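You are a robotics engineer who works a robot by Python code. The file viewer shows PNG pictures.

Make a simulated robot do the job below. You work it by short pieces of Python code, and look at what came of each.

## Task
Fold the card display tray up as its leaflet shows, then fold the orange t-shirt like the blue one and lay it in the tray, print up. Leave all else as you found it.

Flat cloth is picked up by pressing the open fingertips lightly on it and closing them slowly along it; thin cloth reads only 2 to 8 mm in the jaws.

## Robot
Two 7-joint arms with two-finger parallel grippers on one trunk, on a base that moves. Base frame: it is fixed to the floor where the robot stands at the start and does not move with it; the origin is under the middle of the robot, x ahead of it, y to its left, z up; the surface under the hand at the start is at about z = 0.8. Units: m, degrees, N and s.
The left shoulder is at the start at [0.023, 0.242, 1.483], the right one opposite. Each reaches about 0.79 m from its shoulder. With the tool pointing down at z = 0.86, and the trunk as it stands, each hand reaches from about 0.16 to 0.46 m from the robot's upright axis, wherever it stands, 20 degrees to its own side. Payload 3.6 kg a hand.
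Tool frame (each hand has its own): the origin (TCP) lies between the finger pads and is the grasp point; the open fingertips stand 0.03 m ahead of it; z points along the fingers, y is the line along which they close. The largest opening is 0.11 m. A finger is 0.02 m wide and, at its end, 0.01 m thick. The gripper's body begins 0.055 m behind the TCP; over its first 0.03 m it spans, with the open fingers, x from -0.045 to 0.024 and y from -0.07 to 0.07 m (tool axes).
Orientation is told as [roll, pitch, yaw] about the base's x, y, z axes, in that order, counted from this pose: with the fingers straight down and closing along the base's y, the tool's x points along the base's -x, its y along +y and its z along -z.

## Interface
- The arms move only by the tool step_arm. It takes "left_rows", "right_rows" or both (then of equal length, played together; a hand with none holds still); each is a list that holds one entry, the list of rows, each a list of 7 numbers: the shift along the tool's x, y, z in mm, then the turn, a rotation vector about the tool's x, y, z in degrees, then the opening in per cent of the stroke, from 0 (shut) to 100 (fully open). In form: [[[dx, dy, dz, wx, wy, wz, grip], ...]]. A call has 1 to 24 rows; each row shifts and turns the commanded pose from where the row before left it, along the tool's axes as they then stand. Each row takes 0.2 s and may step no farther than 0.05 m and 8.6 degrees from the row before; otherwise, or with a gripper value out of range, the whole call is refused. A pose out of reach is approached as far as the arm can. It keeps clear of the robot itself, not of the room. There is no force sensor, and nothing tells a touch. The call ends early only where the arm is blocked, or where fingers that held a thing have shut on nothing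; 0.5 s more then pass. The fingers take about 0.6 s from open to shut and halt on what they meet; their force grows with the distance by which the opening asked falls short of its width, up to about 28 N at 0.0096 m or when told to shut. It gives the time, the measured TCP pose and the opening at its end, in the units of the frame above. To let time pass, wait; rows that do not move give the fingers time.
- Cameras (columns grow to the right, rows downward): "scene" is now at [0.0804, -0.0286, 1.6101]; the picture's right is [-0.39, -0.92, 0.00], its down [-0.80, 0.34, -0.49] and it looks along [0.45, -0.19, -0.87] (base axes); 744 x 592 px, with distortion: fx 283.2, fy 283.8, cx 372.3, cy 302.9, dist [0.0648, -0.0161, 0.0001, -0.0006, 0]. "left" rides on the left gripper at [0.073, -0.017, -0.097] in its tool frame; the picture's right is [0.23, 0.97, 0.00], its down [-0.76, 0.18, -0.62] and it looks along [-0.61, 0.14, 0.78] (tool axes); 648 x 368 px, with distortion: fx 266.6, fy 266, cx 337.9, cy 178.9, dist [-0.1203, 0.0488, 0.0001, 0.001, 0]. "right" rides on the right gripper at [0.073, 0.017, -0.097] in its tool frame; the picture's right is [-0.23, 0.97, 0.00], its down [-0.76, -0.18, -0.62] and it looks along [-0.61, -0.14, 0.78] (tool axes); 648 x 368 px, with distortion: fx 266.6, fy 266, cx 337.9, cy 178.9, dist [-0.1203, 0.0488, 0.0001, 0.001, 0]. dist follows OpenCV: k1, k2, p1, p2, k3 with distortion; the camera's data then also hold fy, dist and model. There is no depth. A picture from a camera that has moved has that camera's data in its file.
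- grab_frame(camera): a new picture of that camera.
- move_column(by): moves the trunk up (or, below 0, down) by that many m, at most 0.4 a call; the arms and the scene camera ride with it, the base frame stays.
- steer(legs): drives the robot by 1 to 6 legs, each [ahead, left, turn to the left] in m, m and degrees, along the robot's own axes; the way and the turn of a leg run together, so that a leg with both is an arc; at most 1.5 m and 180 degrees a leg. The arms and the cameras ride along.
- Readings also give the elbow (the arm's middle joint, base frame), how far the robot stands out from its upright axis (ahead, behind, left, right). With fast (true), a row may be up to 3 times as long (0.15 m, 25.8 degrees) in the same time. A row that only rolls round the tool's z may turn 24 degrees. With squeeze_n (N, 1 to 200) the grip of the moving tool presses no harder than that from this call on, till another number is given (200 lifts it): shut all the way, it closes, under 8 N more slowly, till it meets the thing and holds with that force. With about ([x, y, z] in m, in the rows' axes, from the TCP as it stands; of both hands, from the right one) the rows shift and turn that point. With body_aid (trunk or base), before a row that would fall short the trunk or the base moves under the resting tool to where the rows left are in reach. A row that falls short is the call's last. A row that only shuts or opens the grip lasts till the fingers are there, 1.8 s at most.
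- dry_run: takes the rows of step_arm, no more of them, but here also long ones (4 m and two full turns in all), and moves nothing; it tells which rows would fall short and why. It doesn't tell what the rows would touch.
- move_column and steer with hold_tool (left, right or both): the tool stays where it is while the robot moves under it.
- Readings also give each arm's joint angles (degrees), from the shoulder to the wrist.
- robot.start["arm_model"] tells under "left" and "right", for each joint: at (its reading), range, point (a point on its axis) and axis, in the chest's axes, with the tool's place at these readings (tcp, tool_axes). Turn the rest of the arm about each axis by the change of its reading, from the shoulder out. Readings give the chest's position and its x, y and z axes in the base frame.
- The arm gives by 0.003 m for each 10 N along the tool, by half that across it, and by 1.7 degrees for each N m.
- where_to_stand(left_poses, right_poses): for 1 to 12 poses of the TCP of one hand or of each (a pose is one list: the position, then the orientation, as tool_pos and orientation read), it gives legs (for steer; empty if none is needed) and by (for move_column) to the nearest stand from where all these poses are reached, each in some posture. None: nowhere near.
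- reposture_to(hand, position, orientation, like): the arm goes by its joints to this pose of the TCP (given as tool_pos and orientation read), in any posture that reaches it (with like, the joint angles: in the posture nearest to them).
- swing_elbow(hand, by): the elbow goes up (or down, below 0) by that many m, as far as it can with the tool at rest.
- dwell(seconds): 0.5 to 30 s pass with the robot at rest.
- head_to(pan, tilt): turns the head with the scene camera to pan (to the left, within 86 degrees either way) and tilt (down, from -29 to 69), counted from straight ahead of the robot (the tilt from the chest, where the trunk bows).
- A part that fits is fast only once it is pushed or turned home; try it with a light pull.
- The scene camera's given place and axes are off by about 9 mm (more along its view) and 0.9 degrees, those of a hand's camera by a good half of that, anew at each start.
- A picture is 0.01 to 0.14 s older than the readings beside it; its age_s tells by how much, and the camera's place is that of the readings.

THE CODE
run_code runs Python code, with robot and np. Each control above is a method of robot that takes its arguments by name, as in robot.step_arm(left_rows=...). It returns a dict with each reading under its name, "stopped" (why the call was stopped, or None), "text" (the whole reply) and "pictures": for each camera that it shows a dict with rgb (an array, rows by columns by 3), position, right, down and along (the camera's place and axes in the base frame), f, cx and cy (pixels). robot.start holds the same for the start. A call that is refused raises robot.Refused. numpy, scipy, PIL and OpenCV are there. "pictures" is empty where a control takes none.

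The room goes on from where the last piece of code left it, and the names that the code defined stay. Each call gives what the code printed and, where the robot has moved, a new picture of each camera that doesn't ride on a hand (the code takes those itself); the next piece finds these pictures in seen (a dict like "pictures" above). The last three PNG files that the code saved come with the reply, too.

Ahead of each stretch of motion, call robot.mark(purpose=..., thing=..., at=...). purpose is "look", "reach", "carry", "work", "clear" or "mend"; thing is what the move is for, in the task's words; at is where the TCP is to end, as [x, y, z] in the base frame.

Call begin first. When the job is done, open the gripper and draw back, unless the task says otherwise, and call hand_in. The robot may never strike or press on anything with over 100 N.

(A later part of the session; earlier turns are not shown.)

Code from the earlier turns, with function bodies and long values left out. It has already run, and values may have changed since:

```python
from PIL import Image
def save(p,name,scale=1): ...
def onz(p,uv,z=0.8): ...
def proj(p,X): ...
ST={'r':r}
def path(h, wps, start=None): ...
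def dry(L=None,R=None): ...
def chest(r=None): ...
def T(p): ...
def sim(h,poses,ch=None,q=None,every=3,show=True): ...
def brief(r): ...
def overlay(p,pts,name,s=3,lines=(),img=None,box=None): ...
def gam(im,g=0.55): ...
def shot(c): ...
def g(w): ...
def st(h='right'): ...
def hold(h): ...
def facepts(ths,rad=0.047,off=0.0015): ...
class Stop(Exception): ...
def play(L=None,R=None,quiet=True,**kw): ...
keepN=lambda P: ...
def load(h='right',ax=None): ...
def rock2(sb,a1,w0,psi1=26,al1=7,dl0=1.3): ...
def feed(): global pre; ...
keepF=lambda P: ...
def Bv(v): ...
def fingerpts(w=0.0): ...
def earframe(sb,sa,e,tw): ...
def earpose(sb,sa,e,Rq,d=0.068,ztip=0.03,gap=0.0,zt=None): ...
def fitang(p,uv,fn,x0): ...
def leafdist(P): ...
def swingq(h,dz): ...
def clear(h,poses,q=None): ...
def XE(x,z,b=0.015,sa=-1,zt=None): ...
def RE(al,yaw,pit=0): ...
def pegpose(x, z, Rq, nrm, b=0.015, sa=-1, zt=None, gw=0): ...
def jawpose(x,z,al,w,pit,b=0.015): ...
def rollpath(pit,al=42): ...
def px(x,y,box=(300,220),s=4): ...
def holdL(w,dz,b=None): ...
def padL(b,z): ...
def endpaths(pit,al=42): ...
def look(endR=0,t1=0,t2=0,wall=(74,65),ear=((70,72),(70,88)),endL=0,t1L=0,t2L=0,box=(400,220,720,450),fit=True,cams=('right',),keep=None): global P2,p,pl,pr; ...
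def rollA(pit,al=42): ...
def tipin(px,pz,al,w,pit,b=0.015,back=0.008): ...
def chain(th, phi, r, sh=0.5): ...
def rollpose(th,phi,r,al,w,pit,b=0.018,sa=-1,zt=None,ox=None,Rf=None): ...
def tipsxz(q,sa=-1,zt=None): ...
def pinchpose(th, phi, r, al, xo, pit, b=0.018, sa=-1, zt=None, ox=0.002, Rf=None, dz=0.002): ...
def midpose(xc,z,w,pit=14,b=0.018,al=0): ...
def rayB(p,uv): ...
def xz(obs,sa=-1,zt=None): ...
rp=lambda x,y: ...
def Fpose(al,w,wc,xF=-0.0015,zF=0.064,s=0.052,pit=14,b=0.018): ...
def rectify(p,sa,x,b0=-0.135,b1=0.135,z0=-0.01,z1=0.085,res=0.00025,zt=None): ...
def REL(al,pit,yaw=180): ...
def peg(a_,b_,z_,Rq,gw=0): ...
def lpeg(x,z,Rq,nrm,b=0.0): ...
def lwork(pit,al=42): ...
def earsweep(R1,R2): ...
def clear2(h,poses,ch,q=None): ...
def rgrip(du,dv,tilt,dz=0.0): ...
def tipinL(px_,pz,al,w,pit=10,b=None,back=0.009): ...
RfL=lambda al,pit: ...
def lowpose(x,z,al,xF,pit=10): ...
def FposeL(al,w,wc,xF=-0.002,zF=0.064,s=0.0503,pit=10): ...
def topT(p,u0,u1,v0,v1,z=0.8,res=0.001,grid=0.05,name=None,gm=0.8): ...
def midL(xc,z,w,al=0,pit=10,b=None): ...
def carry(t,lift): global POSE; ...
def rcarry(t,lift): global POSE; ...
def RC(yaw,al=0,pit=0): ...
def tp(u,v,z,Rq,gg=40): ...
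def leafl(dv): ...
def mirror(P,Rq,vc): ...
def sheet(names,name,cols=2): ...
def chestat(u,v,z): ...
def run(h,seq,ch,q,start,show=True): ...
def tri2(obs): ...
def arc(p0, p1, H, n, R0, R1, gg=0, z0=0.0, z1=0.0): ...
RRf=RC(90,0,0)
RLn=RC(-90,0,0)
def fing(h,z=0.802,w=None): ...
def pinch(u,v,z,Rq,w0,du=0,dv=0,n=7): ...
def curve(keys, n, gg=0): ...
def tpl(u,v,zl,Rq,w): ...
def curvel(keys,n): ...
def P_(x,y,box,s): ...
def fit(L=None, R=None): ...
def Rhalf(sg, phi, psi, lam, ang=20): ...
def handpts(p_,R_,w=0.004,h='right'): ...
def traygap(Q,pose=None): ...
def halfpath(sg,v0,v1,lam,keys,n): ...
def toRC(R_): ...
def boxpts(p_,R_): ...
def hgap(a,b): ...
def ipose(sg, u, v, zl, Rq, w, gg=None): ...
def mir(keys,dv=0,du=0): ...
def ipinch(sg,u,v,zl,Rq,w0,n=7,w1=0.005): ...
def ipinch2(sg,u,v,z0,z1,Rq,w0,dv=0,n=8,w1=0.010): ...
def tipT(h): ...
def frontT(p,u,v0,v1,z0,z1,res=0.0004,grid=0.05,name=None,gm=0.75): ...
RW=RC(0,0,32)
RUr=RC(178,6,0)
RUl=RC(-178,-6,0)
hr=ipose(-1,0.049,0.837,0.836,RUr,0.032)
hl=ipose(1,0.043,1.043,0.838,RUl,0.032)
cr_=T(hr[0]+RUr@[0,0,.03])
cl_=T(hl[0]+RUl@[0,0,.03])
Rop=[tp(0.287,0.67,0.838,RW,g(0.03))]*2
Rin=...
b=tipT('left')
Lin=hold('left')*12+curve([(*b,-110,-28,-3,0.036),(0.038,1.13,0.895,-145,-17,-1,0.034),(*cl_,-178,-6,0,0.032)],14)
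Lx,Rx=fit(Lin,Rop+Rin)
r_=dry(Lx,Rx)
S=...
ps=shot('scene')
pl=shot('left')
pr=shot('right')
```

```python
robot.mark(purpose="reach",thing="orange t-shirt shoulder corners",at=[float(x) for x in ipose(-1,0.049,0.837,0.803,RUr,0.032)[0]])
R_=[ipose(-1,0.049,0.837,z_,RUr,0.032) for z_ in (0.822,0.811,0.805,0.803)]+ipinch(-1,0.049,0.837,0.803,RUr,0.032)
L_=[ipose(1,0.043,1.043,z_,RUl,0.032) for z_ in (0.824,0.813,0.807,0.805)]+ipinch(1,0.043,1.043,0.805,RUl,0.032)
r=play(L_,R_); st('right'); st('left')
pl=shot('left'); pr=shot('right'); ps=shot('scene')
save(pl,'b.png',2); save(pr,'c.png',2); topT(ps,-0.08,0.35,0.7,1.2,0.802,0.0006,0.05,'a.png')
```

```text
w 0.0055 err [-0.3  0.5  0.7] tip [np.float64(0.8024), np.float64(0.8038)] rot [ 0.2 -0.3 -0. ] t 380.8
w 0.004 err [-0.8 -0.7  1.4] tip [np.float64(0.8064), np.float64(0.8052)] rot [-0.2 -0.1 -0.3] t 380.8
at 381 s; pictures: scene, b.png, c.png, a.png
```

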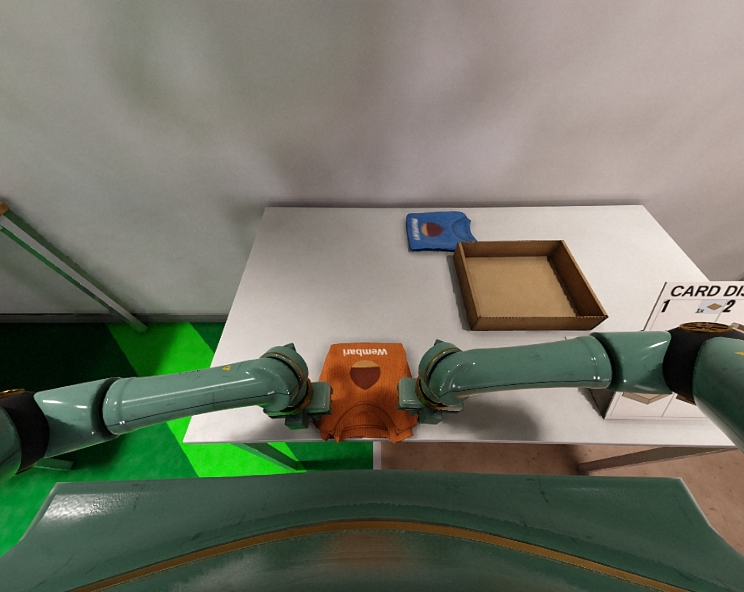

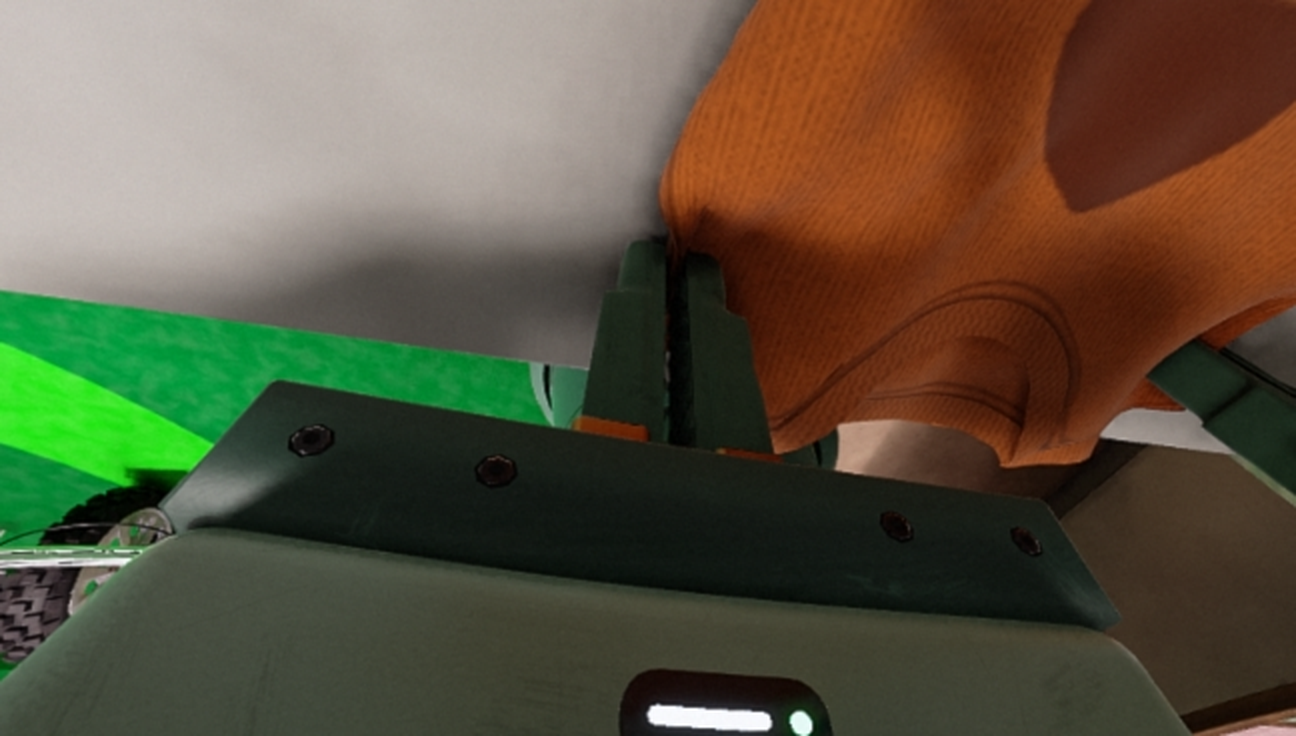

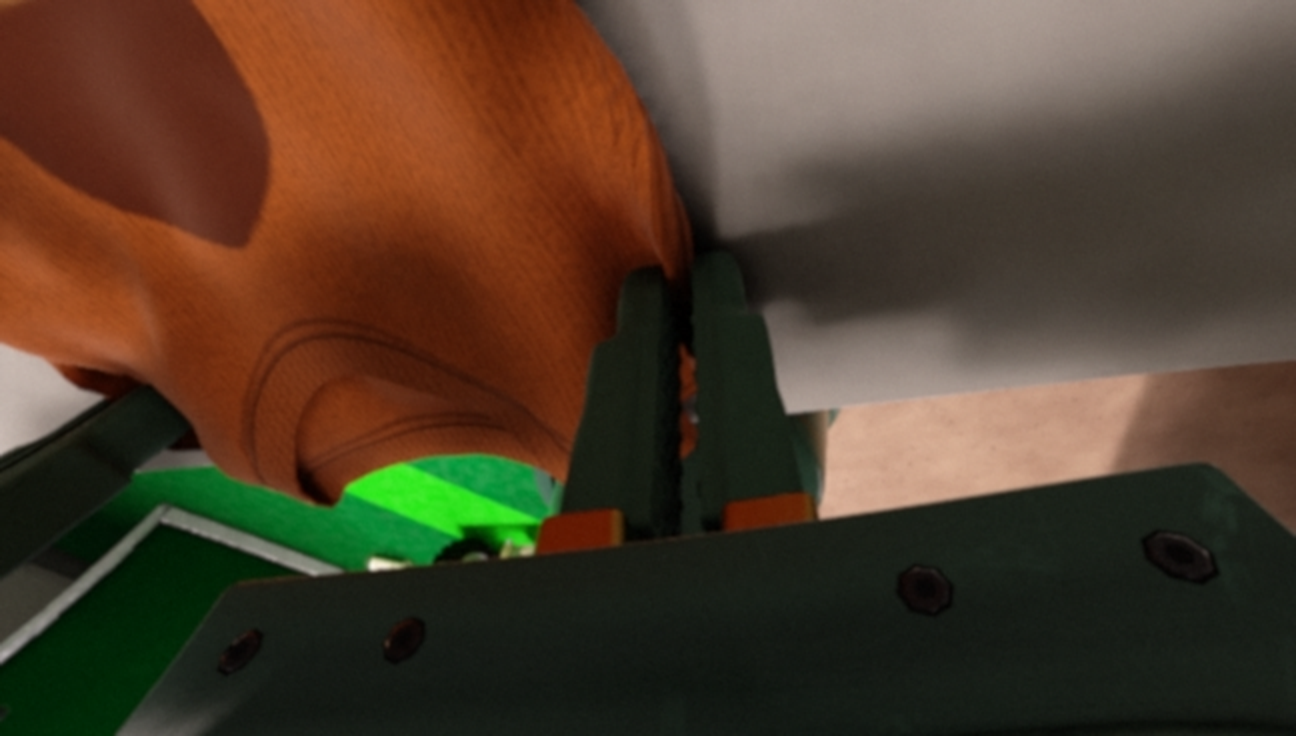

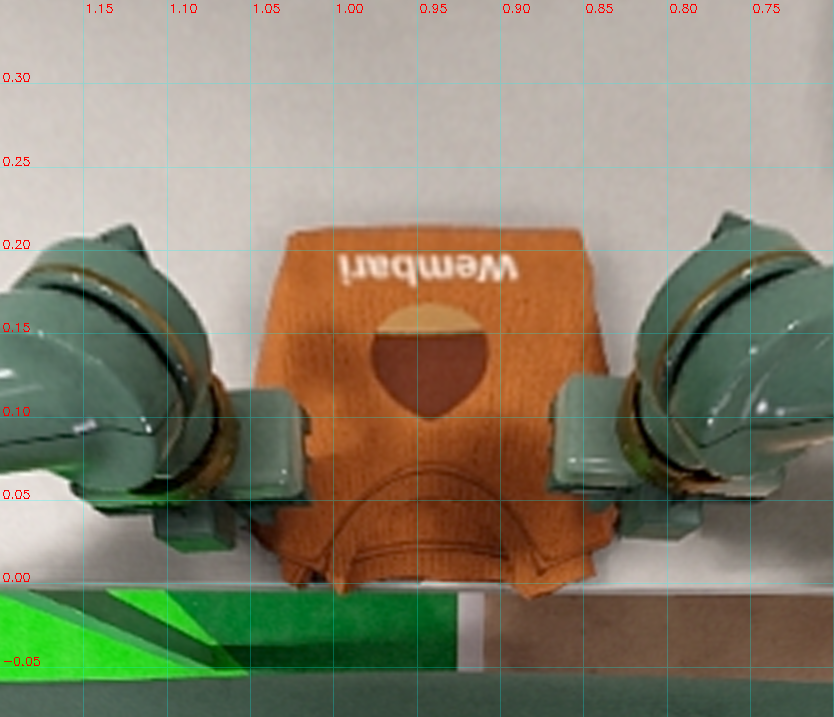

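```python
tr=tipT('right'); tl=tipT('left'); print(tr,tl)
KR=[(tr[0],tr[1],tr[2],178,6,0),(0.057,0.834,0.846,160,21,0),(0.103,0.833,0.912,131,36,4),(0.21,0.832,0.953,92,43,12),(0.31,0.831,0.915,58,36,20),(0.358,0.83,0.862,36,26,24),(0.376,0.83,0.824,20,17,25)]
KL=[(tl[0],tl[1],tl[2],-178,-6,0),(0.052,1.046,0.848,-160,-21,0),(0.099,1.047,0.916,-131,-36,4),(0.21,1.048,0.958,-92,-43,12),(0.313,1.049,0.918,-58,-36,20),(0.362,1.05,0.864,-36,-26,24),(0.381,1.05,0.826,-20,-17,25)]
AR=curve(KR,24); AL=curve(KL,24)
clear2('right',AR,chest()); clear2('left',AL,chest())
print(min(hgap(a,b) for a,b in zip(AR,AL)), min(traygap(handpts(a[0],a[1])) for a in AR))
sim('right',AR,every=4); sim('left',AL,every=4)
Lf,Rf=fit(AL,AR); print(len(Lf)); dry(Lf,Rf)
```

```text
[0.04891275 0.83451521 0.80277532] [0.04291275 1.04548479 0.80477532]
  leaflet dist 0.176 at elb [0.03 0.51 1.15] ikerr 0.0000 last q [ 58.  20. -79.  61.  66. -50.  44.]
  leaflet dist 0.609 at elb [-0.04  1.35  1.08] ikerr 0.0000 last q [ 50.  19. -60.  61.  62. -58.  34.]
0.09425419224909574 0.06258907773827492
0 [0.05  0.829 0.841] q [  54   37 -100  116   68  -79  -64] err 0.0000 elb [0.02 0.52 1.12] wr [0.05 0.8  1.03]
4 [0.063 0.821 0.888] q [ 52  49 -92 123  70 -63 -60] err 0.0000 elb [-0.01  0.47  1.14] wr [0.06 0.74 1.06]
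8 [0.121 0.814 0.949] q [ 54  55 -83 122  82 -49 -45] err 0.0000 elb [-0.03  0.45  1.16] wr [0.1 0.7 1.1]
12 [0.23  0.812 0.971] q [ 58  49 -78 106  90 -45 -18] err 0.0000 elb [0.   0.47 1.16] wr [0.18 0.69 1.11]
16 [0.314 0.815 0.926] q [ 59  37 -78  86  81 -46  12] err 0.0000 elb [0.04 0.52 1.14] wr [0.25 0.72 1.07]
20 [0.352 0.819 0.876] q [ 58  26 -78  70  71 -48  32] err 0.0000 elb [0.06 0.58 1.12] wr [0.27 0.75 1.03]
23 [0.363 0.822 0.85 ] q [ 58  20 -79  61  66 -50  44] err 0.0000 elb [0.07 0.61 1.12] wr [0.28 0.77 1.01]
0 [0.044 1.051 0.843] q [ 36  41 -80 119  68 -90 -73] err 0.0000 elb [-0.04  1.35  1.08] wr [0.04 1.08 1.03]
4 [0.058 1.059 0.891] q [ 33  51 -70 124  74 -73 -68] err 0.0000 elb [-0.07  1.4   1.11] wr [0.06 1.14 1.06]
8 [0.118 1.066 0.953] q [ 35  57 -60 123  87 -61 -52] err 0.0000 elb [-0.07  1.42  1.13] wr [0.1  1.18 1.1 ]
12 [0.231 1.068 0.975] q [ 43  49 -57 106  93 -58 -22] err 0.0000 elb [-0.03  1.39  1.13] wr [0.18 1.19 1.11]
16 [0.318 1.065 0.928] q [ 47  35 -58  85  82 -58   6] err 0.0000 elb [0.01 1.33 1.11] wr [0.25 1.16 1.08]
20 [0.356 1.061 0.878] q [ 49  25 -60  69  69 -57  23] err 0.0000 elb [0.04 1.28 1.09] wr [0.28 1.13 1.04]
23 [0.368 1.058 0.852] q [ 50  19 -60  61  62 -58  34] err 0.0000 elb [0.05 1.25 1.09] wr [0.29 1.11 1.02]
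32
every row is in reach
at 381 s; pictures: scene
```

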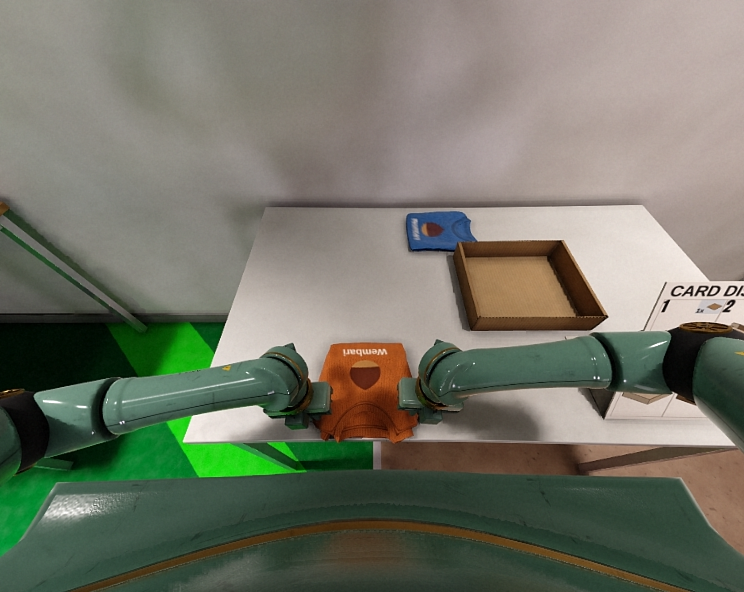

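```python
robot.mark(purpose="mend",thing="orange t-shirt: open the half fold to re-tuck the sleeves",at=[float(x) for x in AR[-1][0]])
Lf,Rf=fit(AL[:11],AR[:11]); r=play(Lf,Rf); st('right'); st('left')
pl=shot('left'); pr=shot('right'); ps=shot('scene')
save(pl,'b.png',2); save(pr,'c.png',2); overlay(ps,[],'a.png',4,box=(260,280,480,470))
```

```text
w 0.0049 err [0.1 0.5 0.1] tip [np.float64(0.9403), np.float64(0.9435)] rot [ 0.3 -0.2 -0. ] t 384.5
w 0.0036 err [-1.  -0.7  0.7] tip [np.float64(0.9487), np.float64(0.9459)] rot [ 0.1 -0.1  0.1] t 384.5
at 385 s; pictures: scene, b.png, c.png, a.png
```

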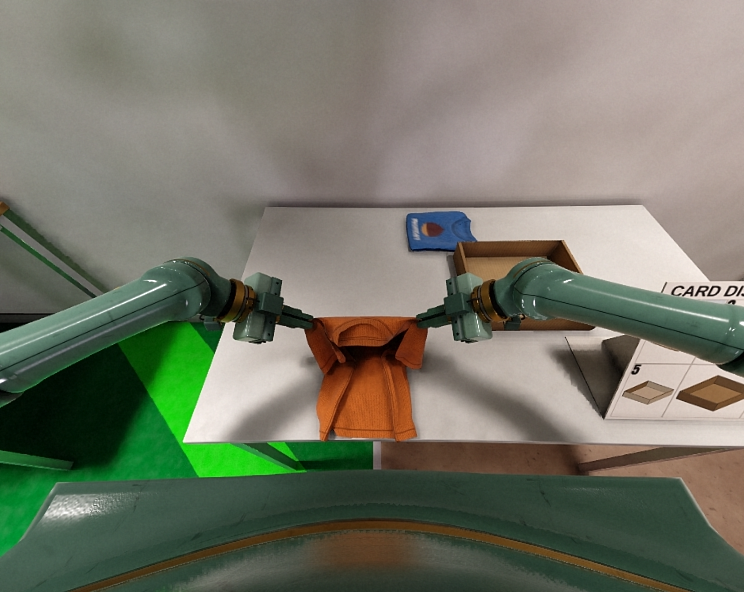

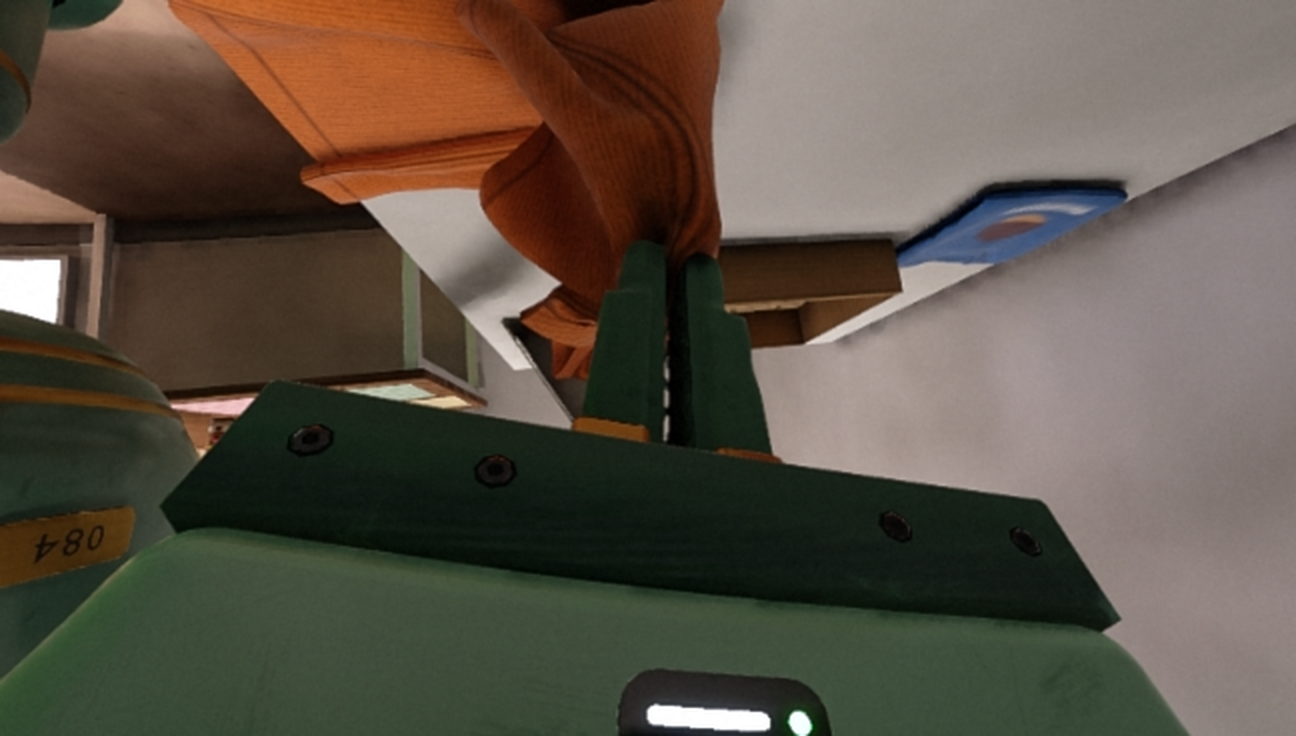

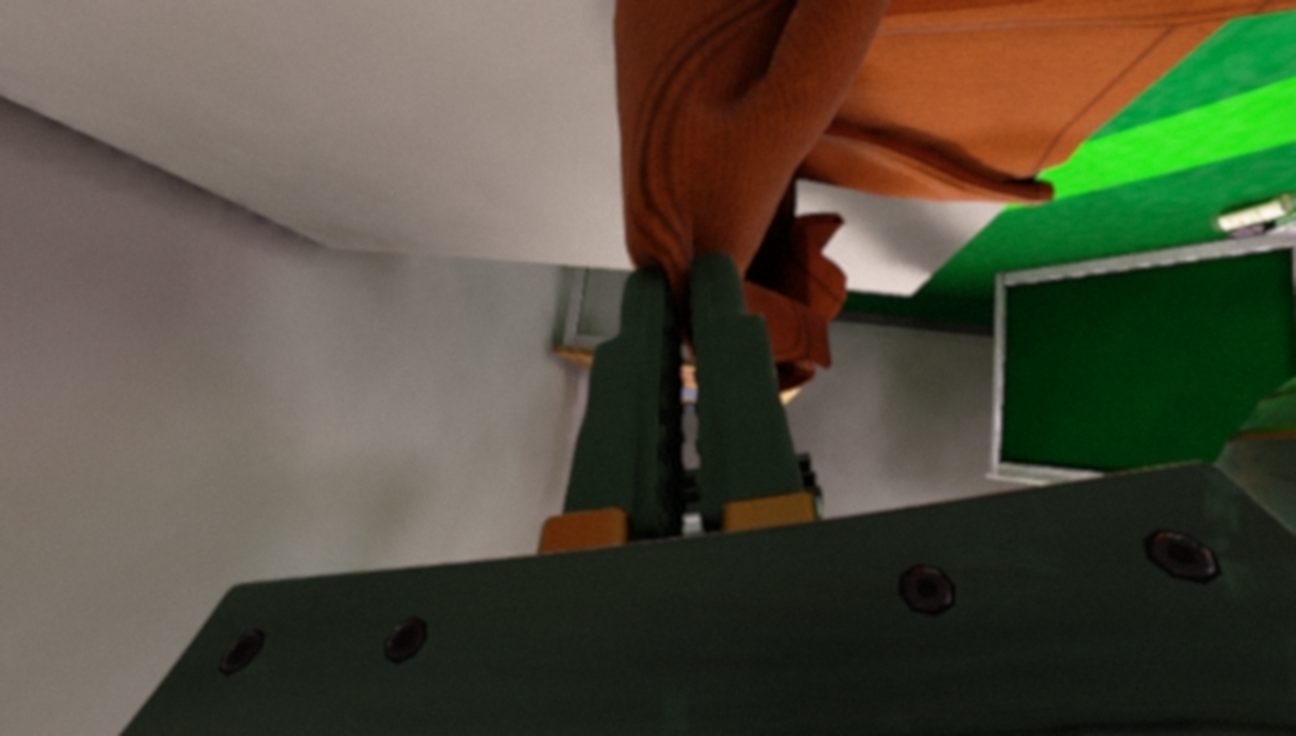

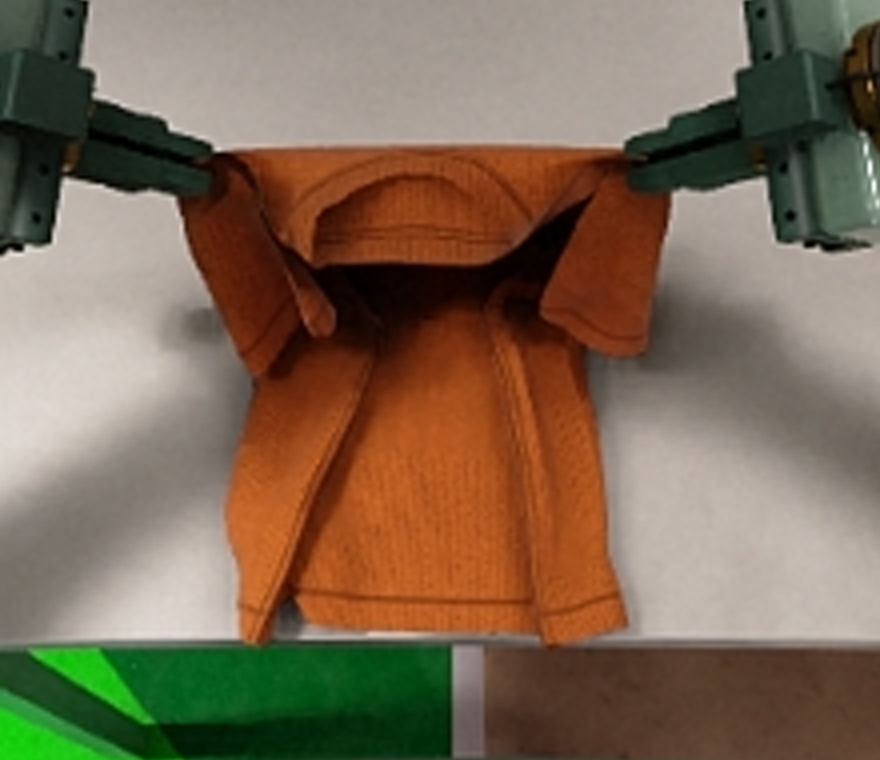

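```python
KR2=KR[:4]+[(0.31,0.831,0.915,58,41,20),(0.358,0.83,0.862,36,36,24),(0.376,0.83,0.822,22,30,25)]
KL2=KL[:4]+[(0.313,1.049,0.918,-58,-41,20),(0.362,1.05,0.864,-36,-36,24),(0.381,1.05,0.824,-22,-30,25)]
AR2=curve(KR2,24)[11:]; AL2=curve(KL2,24)[11:]
print(min(traygap(handpts(a[0],a[1])) for a in AR2), min(handpts(a[0],a[1])[:,2].min() for a in AR2)); clear2('right',AR2,chest())
assert min(traygap(handpts(a[0],a[1])) for a in AR2)>0.025
Lf,Rf=fit(AL2,AR2); r=play(Lf,Rf); st('right'); st('left')
pl=shot('left'); pr=shot('right'); ps=shot('scene')
save(pl,'b.png',2); save(pr,'c.png',2); topT(ps,-0.05,0.5,0.7,1.2,0.805,0.0006,0.05,'a.png')
```

```text
0.04051211285920295 0.8532215897862601
  leaflet dist 0.171 at elb [0.03 0.51 1.14] ikerr 0.0000 last q [ 55.  23. -77.  58.  82. -37.  23.]
w 0.0036 err [0.2 0.1 0.3] tip [np.float64(0.8176), np.float64(0.8141)] rot [ 0.  -0.2  0. ] t 389.7
w 0.0036 err [-0.7 -0.9  0.4] tip [np.float64(0.8162), np.float64(0.8197)] rot [ 0.1 -0.   0.1] t 389.7
at 390 s; pictures: scene, b.png, c.png, a.png
```

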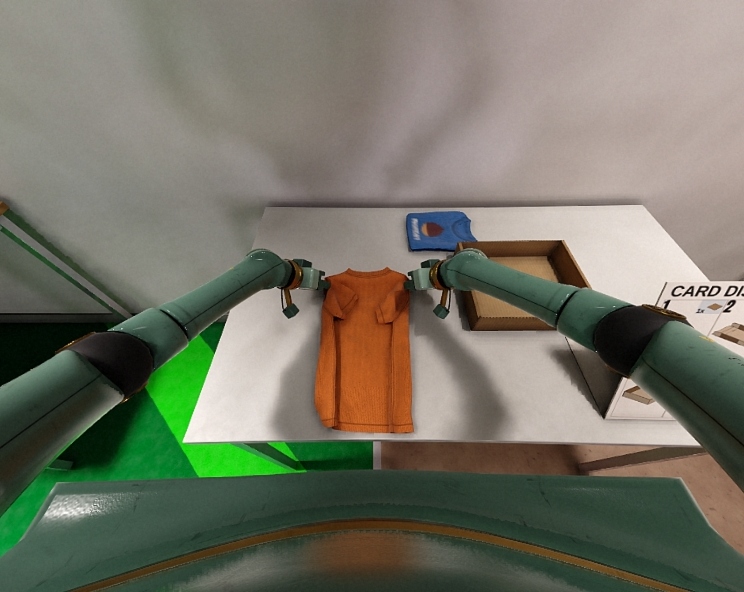

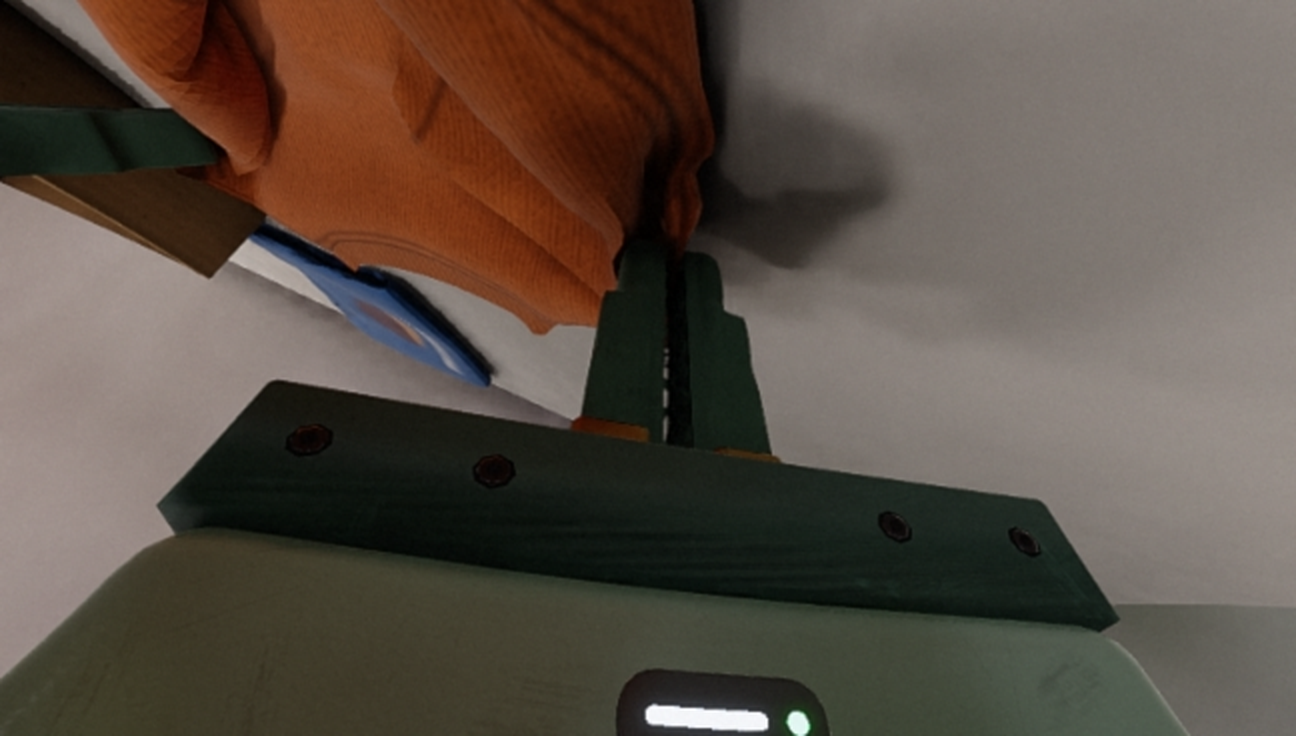

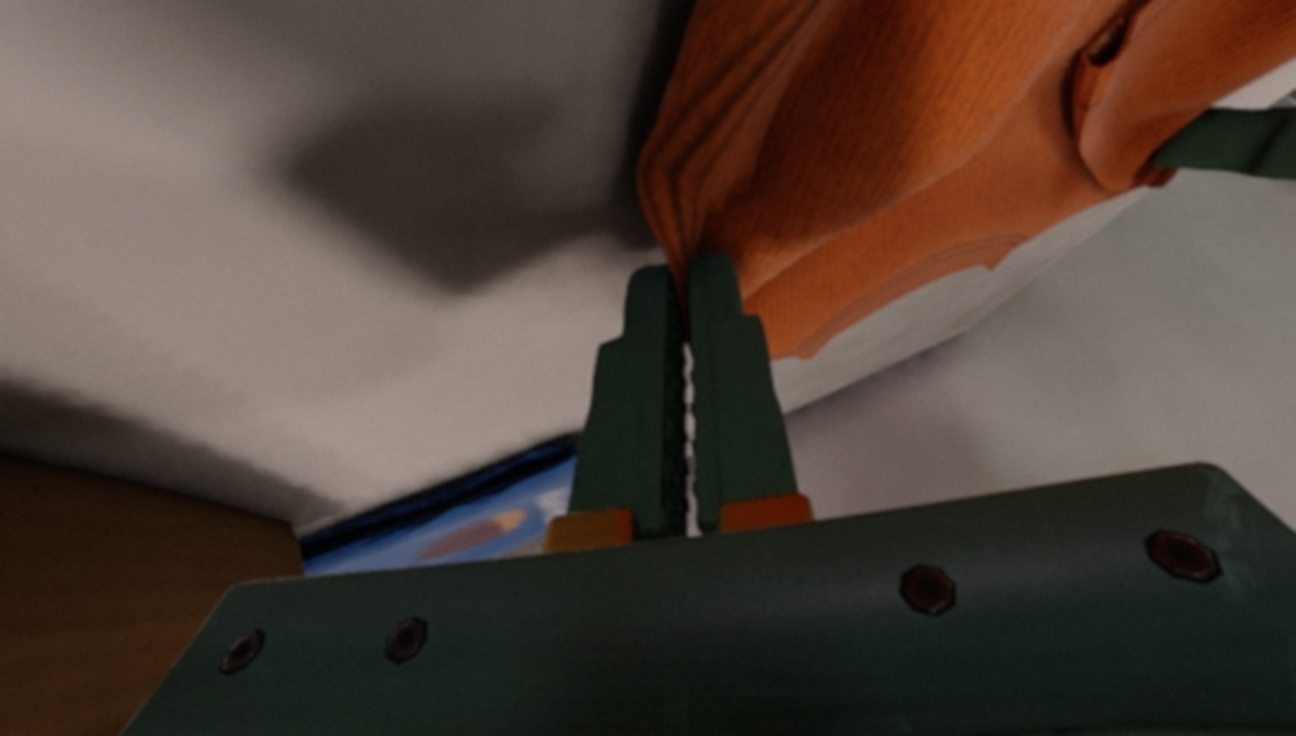

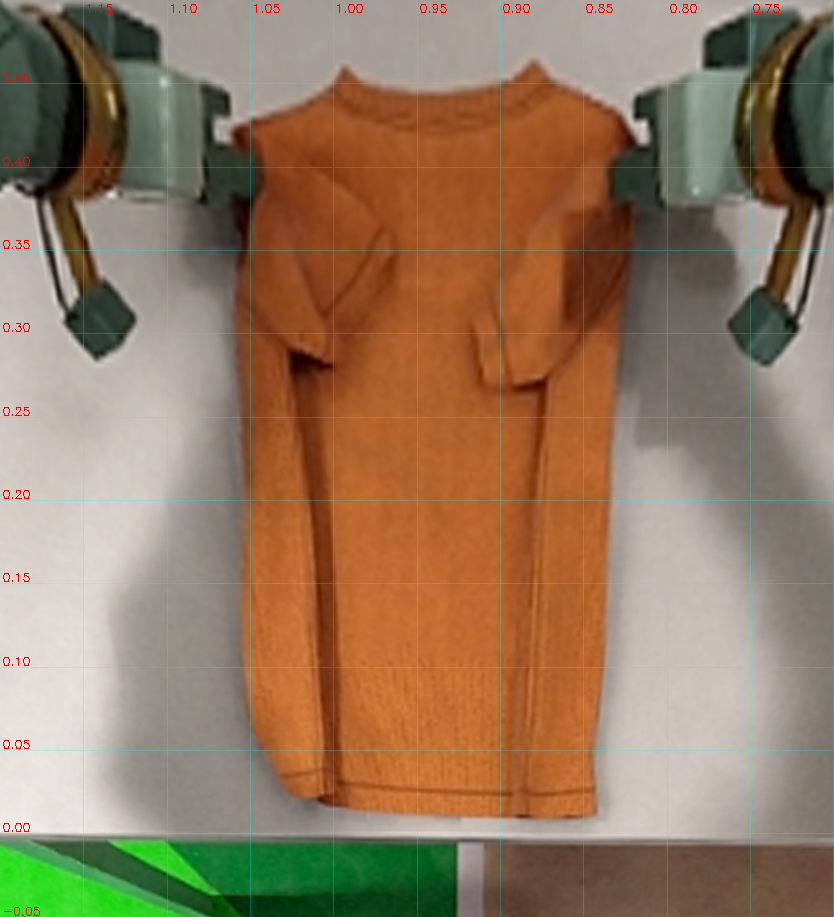

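```python
Rr_=RC(22,30,25); Rl_=RC(-22,-30,25)
R_=[tp(0.376,0.829,0.813,Rr_,0),tp(0.376,0.829,0.813,Rr_,g(0.008)),tp(0.376,0.828,0.815,Rr_,g(0.016)),tp(0.375,0.825,0.818,Rr_,g(0.022))]+curve([(0.375,0.825,0.818,22,30,25,0.022),(0.368,0.803,0.838,20,26,24,0.026),(0.355,0.795,0.875,14,18,22,0.03)],4)
L_=[tp(0.381,1.051,0.815,Rl_,0),tp(0.381,1.051,0.815,Rl_,g(0.008)),tp(0.381,1.052,0.817,Rl_,g(0.016)),tp(0.380,1.055,0.820,Rl_,g(0.022))]+curve([(0.380,1.055,0.820,-22,-30,25,0.022),(0.372,1.077,0.84,-20,-26,24,0.026),(0.35,1.085,0.877,-14,-20,22,0.03)],4)
print(min(traygap(handpts(a[0],a[1])) for a in R_))
assert min(traygap(handpts(a[0],a[1])) for a in R_)>0.02
robot.mark(purpose="clear",thing="orange t-shirt",at=[float(x) for x in R_[-1][0]])
Lf,Rf=fit(L_,R_); r=play(Lf,Rf); st('right'); st('left')
pl=shot('left'); pr=shot('right'); ps=shot('scene')
save(pl,'b.png',2); save(pr,'c.png',2); topT(ps,-0.05,0.5,0.7,1.2,0.805,0.0006,0.05,'a.png')
```

```text
0.0288421324131182
w 0.0296 err [ 0.   0.3 -0.6] tip [np.float64(0.8735), np.float64(0.8655)] rot [ 0.2 -0.  -0.2] t 392.3
w 0.0306 err [-0.7 -0.6  0.6] tip [np.float64(0.8678), np.float64(0.8771)] rot [-0.1 -0.1 -0. ] t 392.3
at 392 s; pictures: scene, b.png, c.png, a.png
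```

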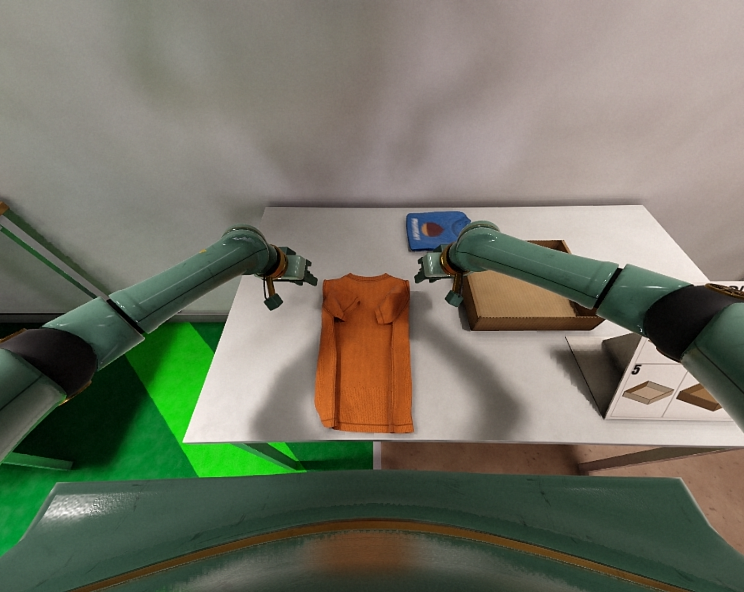

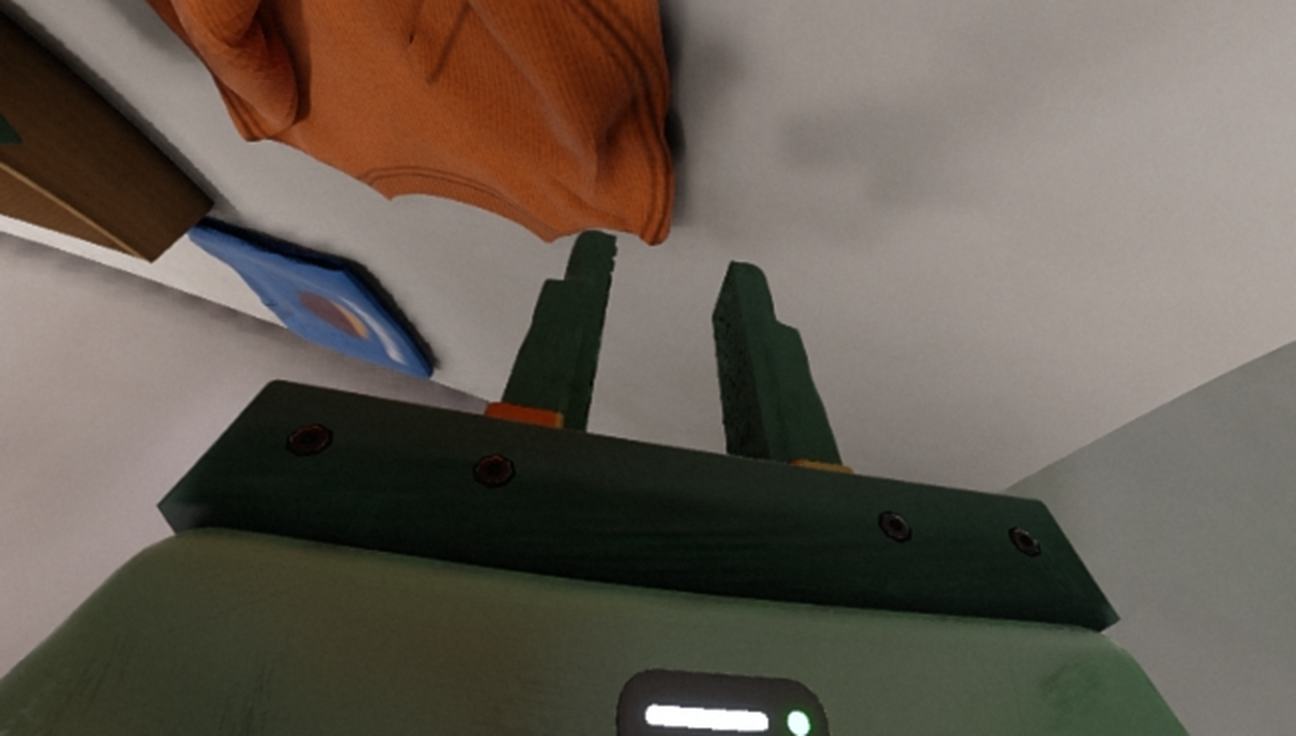

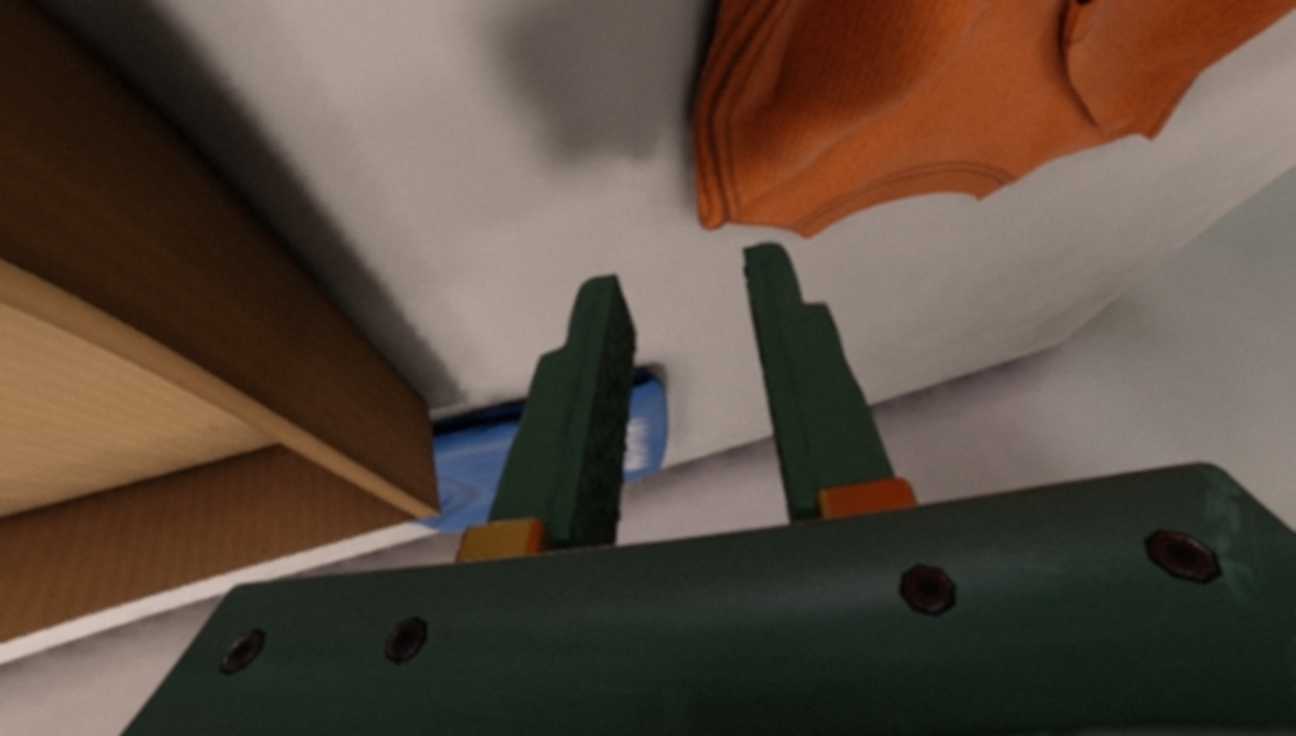

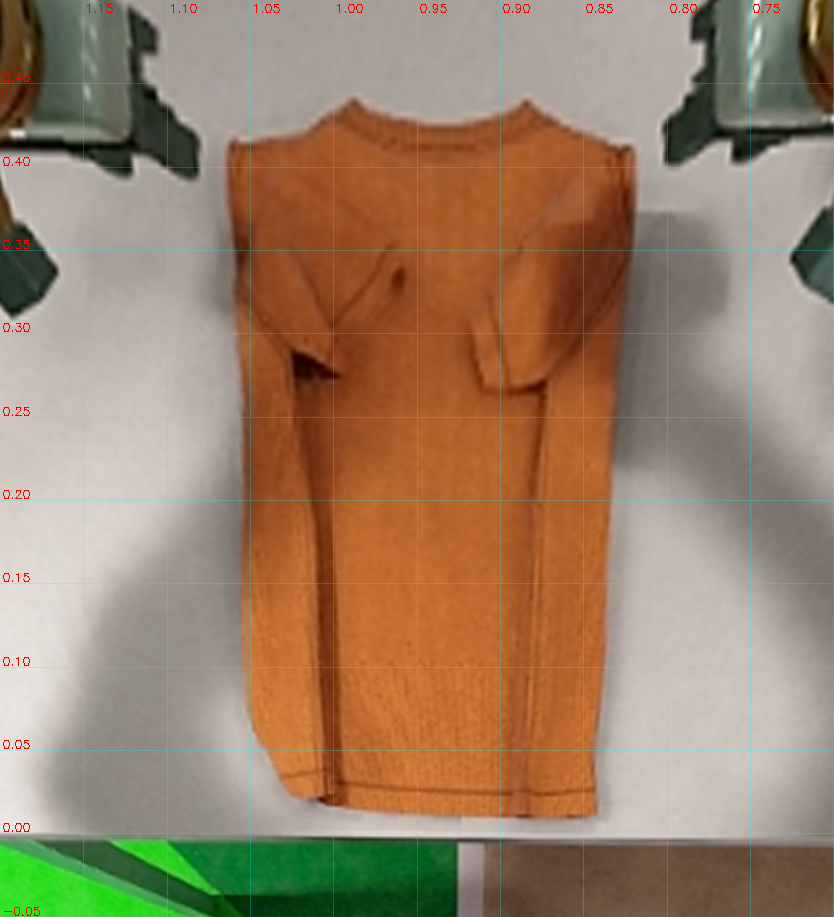

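```python
def avgshot(c,n=6):
    P=[shot(c) for _ in range(n)]; p=dict(P[-1]); p['rgb']=np.mean([q['rgb'].astype(float) for q in P],0).round().astype(np.uint8); return p
def enh(im,lo=1,hi=99):
    y=im[...,0].astype(float); m=(im[...,0].astype(int)-im[...,2])>35
    a,b=np.percentile(y[m],[lo,hi]); return np.clip((y-a)/(b-a)*255,0,255).astype(np.uint8)
ps=avgshot('scene')
im=topT(ps,0.2,0.46,0.8,1.09,0.808,0.0003,0.05,'a.png')
im2=topT(ps,0.2,0.46,0.8,1.09,0.808,0.0003,None); Image.fromarray(enh(im2)).save('b.png')
im3=topT(ps,-0.02,0.24,0.8,1.09,0.808,0.0003,0.05,'c.png')
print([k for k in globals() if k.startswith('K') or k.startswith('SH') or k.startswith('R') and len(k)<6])
```

```text
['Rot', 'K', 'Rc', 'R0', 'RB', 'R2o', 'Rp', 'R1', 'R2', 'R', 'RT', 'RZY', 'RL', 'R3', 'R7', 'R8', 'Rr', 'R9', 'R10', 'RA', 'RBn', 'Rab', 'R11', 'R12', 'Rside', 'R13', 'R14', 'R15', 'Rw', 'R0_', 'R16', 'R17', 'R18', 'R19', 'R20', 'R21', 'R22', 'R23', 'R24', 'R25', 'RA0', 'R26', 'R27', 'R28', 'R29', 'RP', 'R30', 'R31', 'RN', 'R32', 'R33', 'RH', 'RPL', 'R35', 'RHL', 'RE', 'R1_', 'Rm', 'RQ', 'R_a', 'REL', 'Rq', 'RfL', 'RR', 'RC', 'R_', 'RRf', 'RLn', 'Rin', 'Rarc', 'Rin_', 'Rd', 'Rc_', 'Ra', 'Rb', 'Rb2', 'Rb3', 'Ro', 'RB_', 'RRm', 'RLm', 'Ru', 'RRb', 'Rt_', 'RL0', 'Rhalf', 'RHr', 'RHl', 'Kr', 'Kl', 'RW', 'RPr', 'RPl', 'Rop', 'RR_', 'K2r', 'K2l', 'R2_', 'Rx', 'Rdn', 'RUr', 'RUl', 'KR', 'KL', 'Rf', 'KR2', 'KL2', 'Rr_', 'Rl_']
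at 392 s; pictures: a.png, b.png, c.png
```

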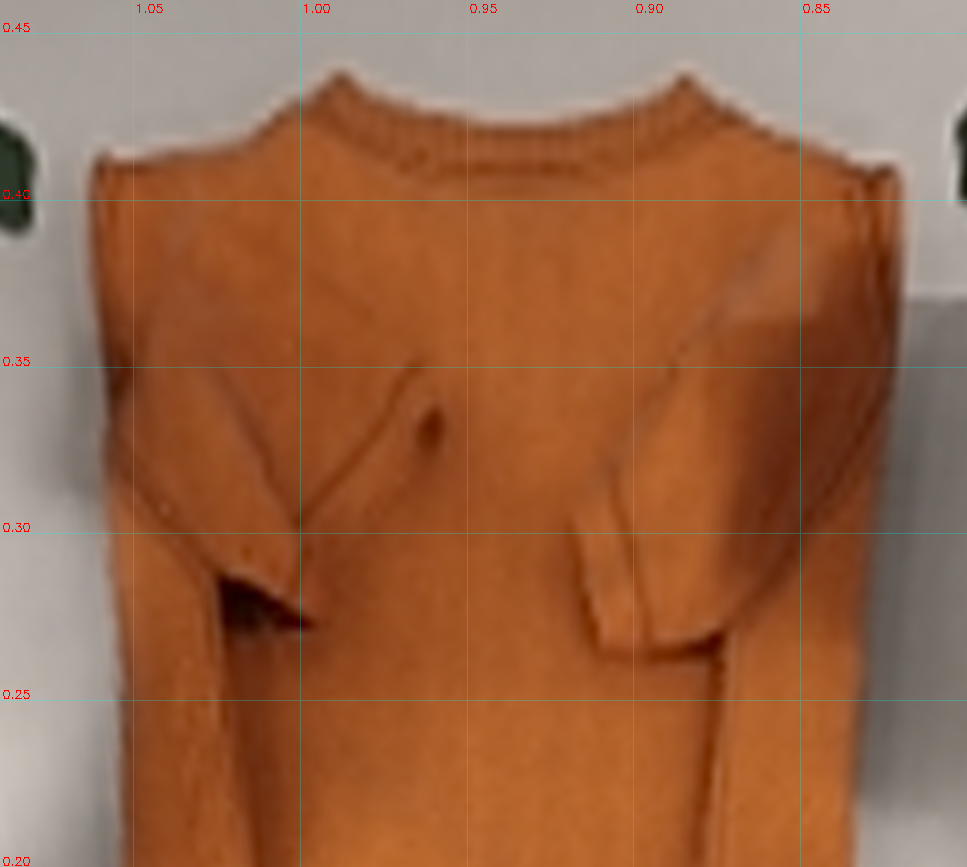

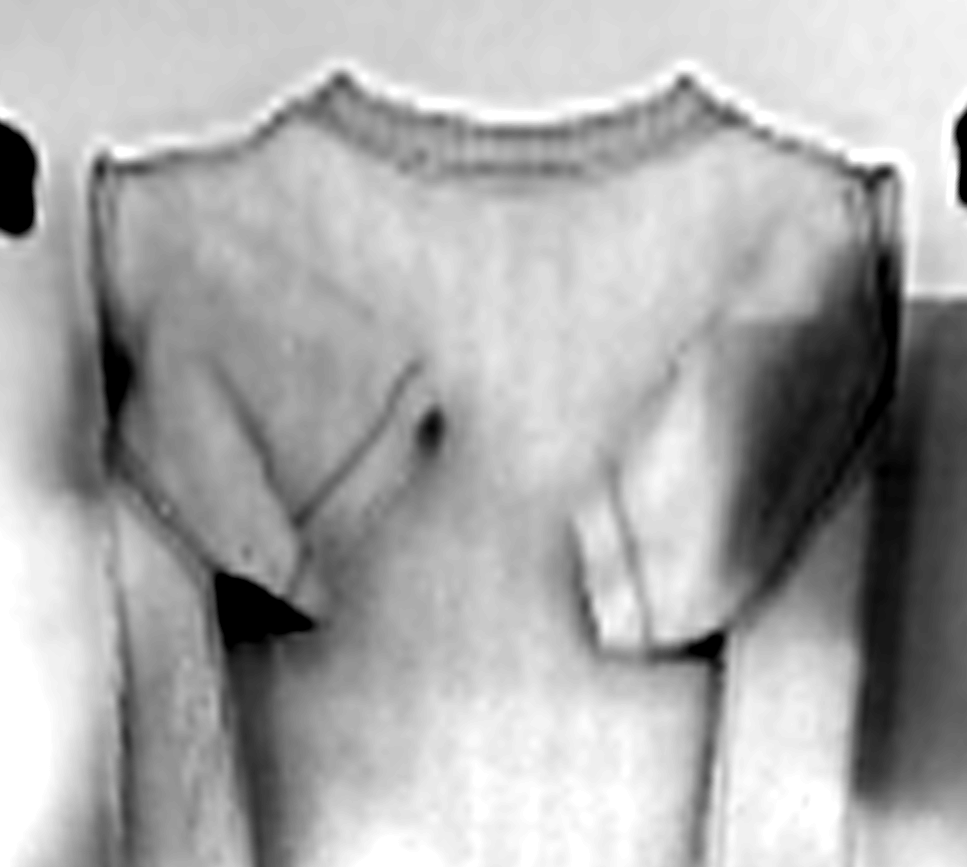

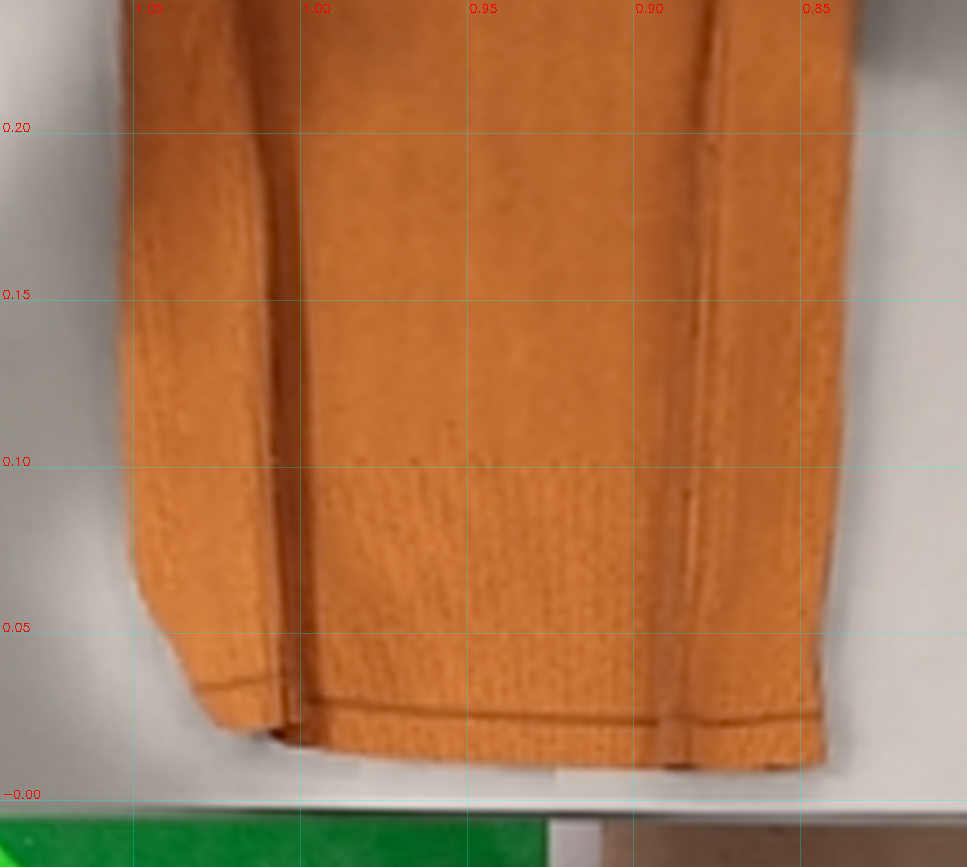

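```python
print(toRC(RRf),toRC(RLn))
R_=curve([(0.355,0.795,0.875,14,18,22,0.03),(0.315,0.85,0.892,8,10,18,0.034),(0.275,0.90,0.885,4,4,14,0.036)],7)
L_=curve([(0.35,1.085,0.877,-14,-20,22,0.03),(0.20,1.03,0.895,-8,-22,12,0.032),(0.09,0.94,0.88,-2,-24,4,0.034),(0.052,0.895,0.852,0,-25,0,0.034)],11)
Lf,Rf=fit(L_,R_); print(len(Lf),min(hgap(a,b) for a,b in zip(Lf,Rf)))
clear2('right',Rf,chest()); clear2('left',Lf,chest()); r=dry(Lf,Rf)
assert 'every row' in r['text']
robot.mark(purpose="reach",thing="orange t-shirt right sleeve and right hem flap",at=[float(x) for x in R_[-1][0]])
r=play(Lf,Rf); st('right'); st('left')
pl=avgshot('left',3); pr=avgshot('right',3); ps=avgshot('scene',3)
overlay(pl,[],'b.png',2,fing('left',0.808),img=gam(pl['rgb'],0.8)); overlay(pr,[],'c.png',2,fing('right',0.808),img=gam(pr['rgb'],0.8))
```

```text
[90. -0. -0.] [-90.  -0.  -0.]
11 0.06067185958976071
  leaflet dist 0.191 at elb [0.07 0.56 1.15] ikerr 0.0000 last q [ 66.  16. -87.  83.  78. -88.  93.]
  leaflet dist 0.466 at elb [-0.02  1.27  1.04] ikerr 0.0000 last q [ 34.  23. -75. 113.  66. -87. 103.]
every row is in reach
w 0.0357 err [0.2 0.4 0.6] tip [np.float64(0.8841), np.float64(0.8817)] rot [ 0.3 -0.2  0. ] t 394.9
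w 0.0335 err [-1.5 -0.6  0.7] tip [np.float64(0.8426), np.float64(0.8599)] rot [-0.2 -0.1  0.1] t 394.9
at 395 s; pictures: scene, b.png, c.png
```

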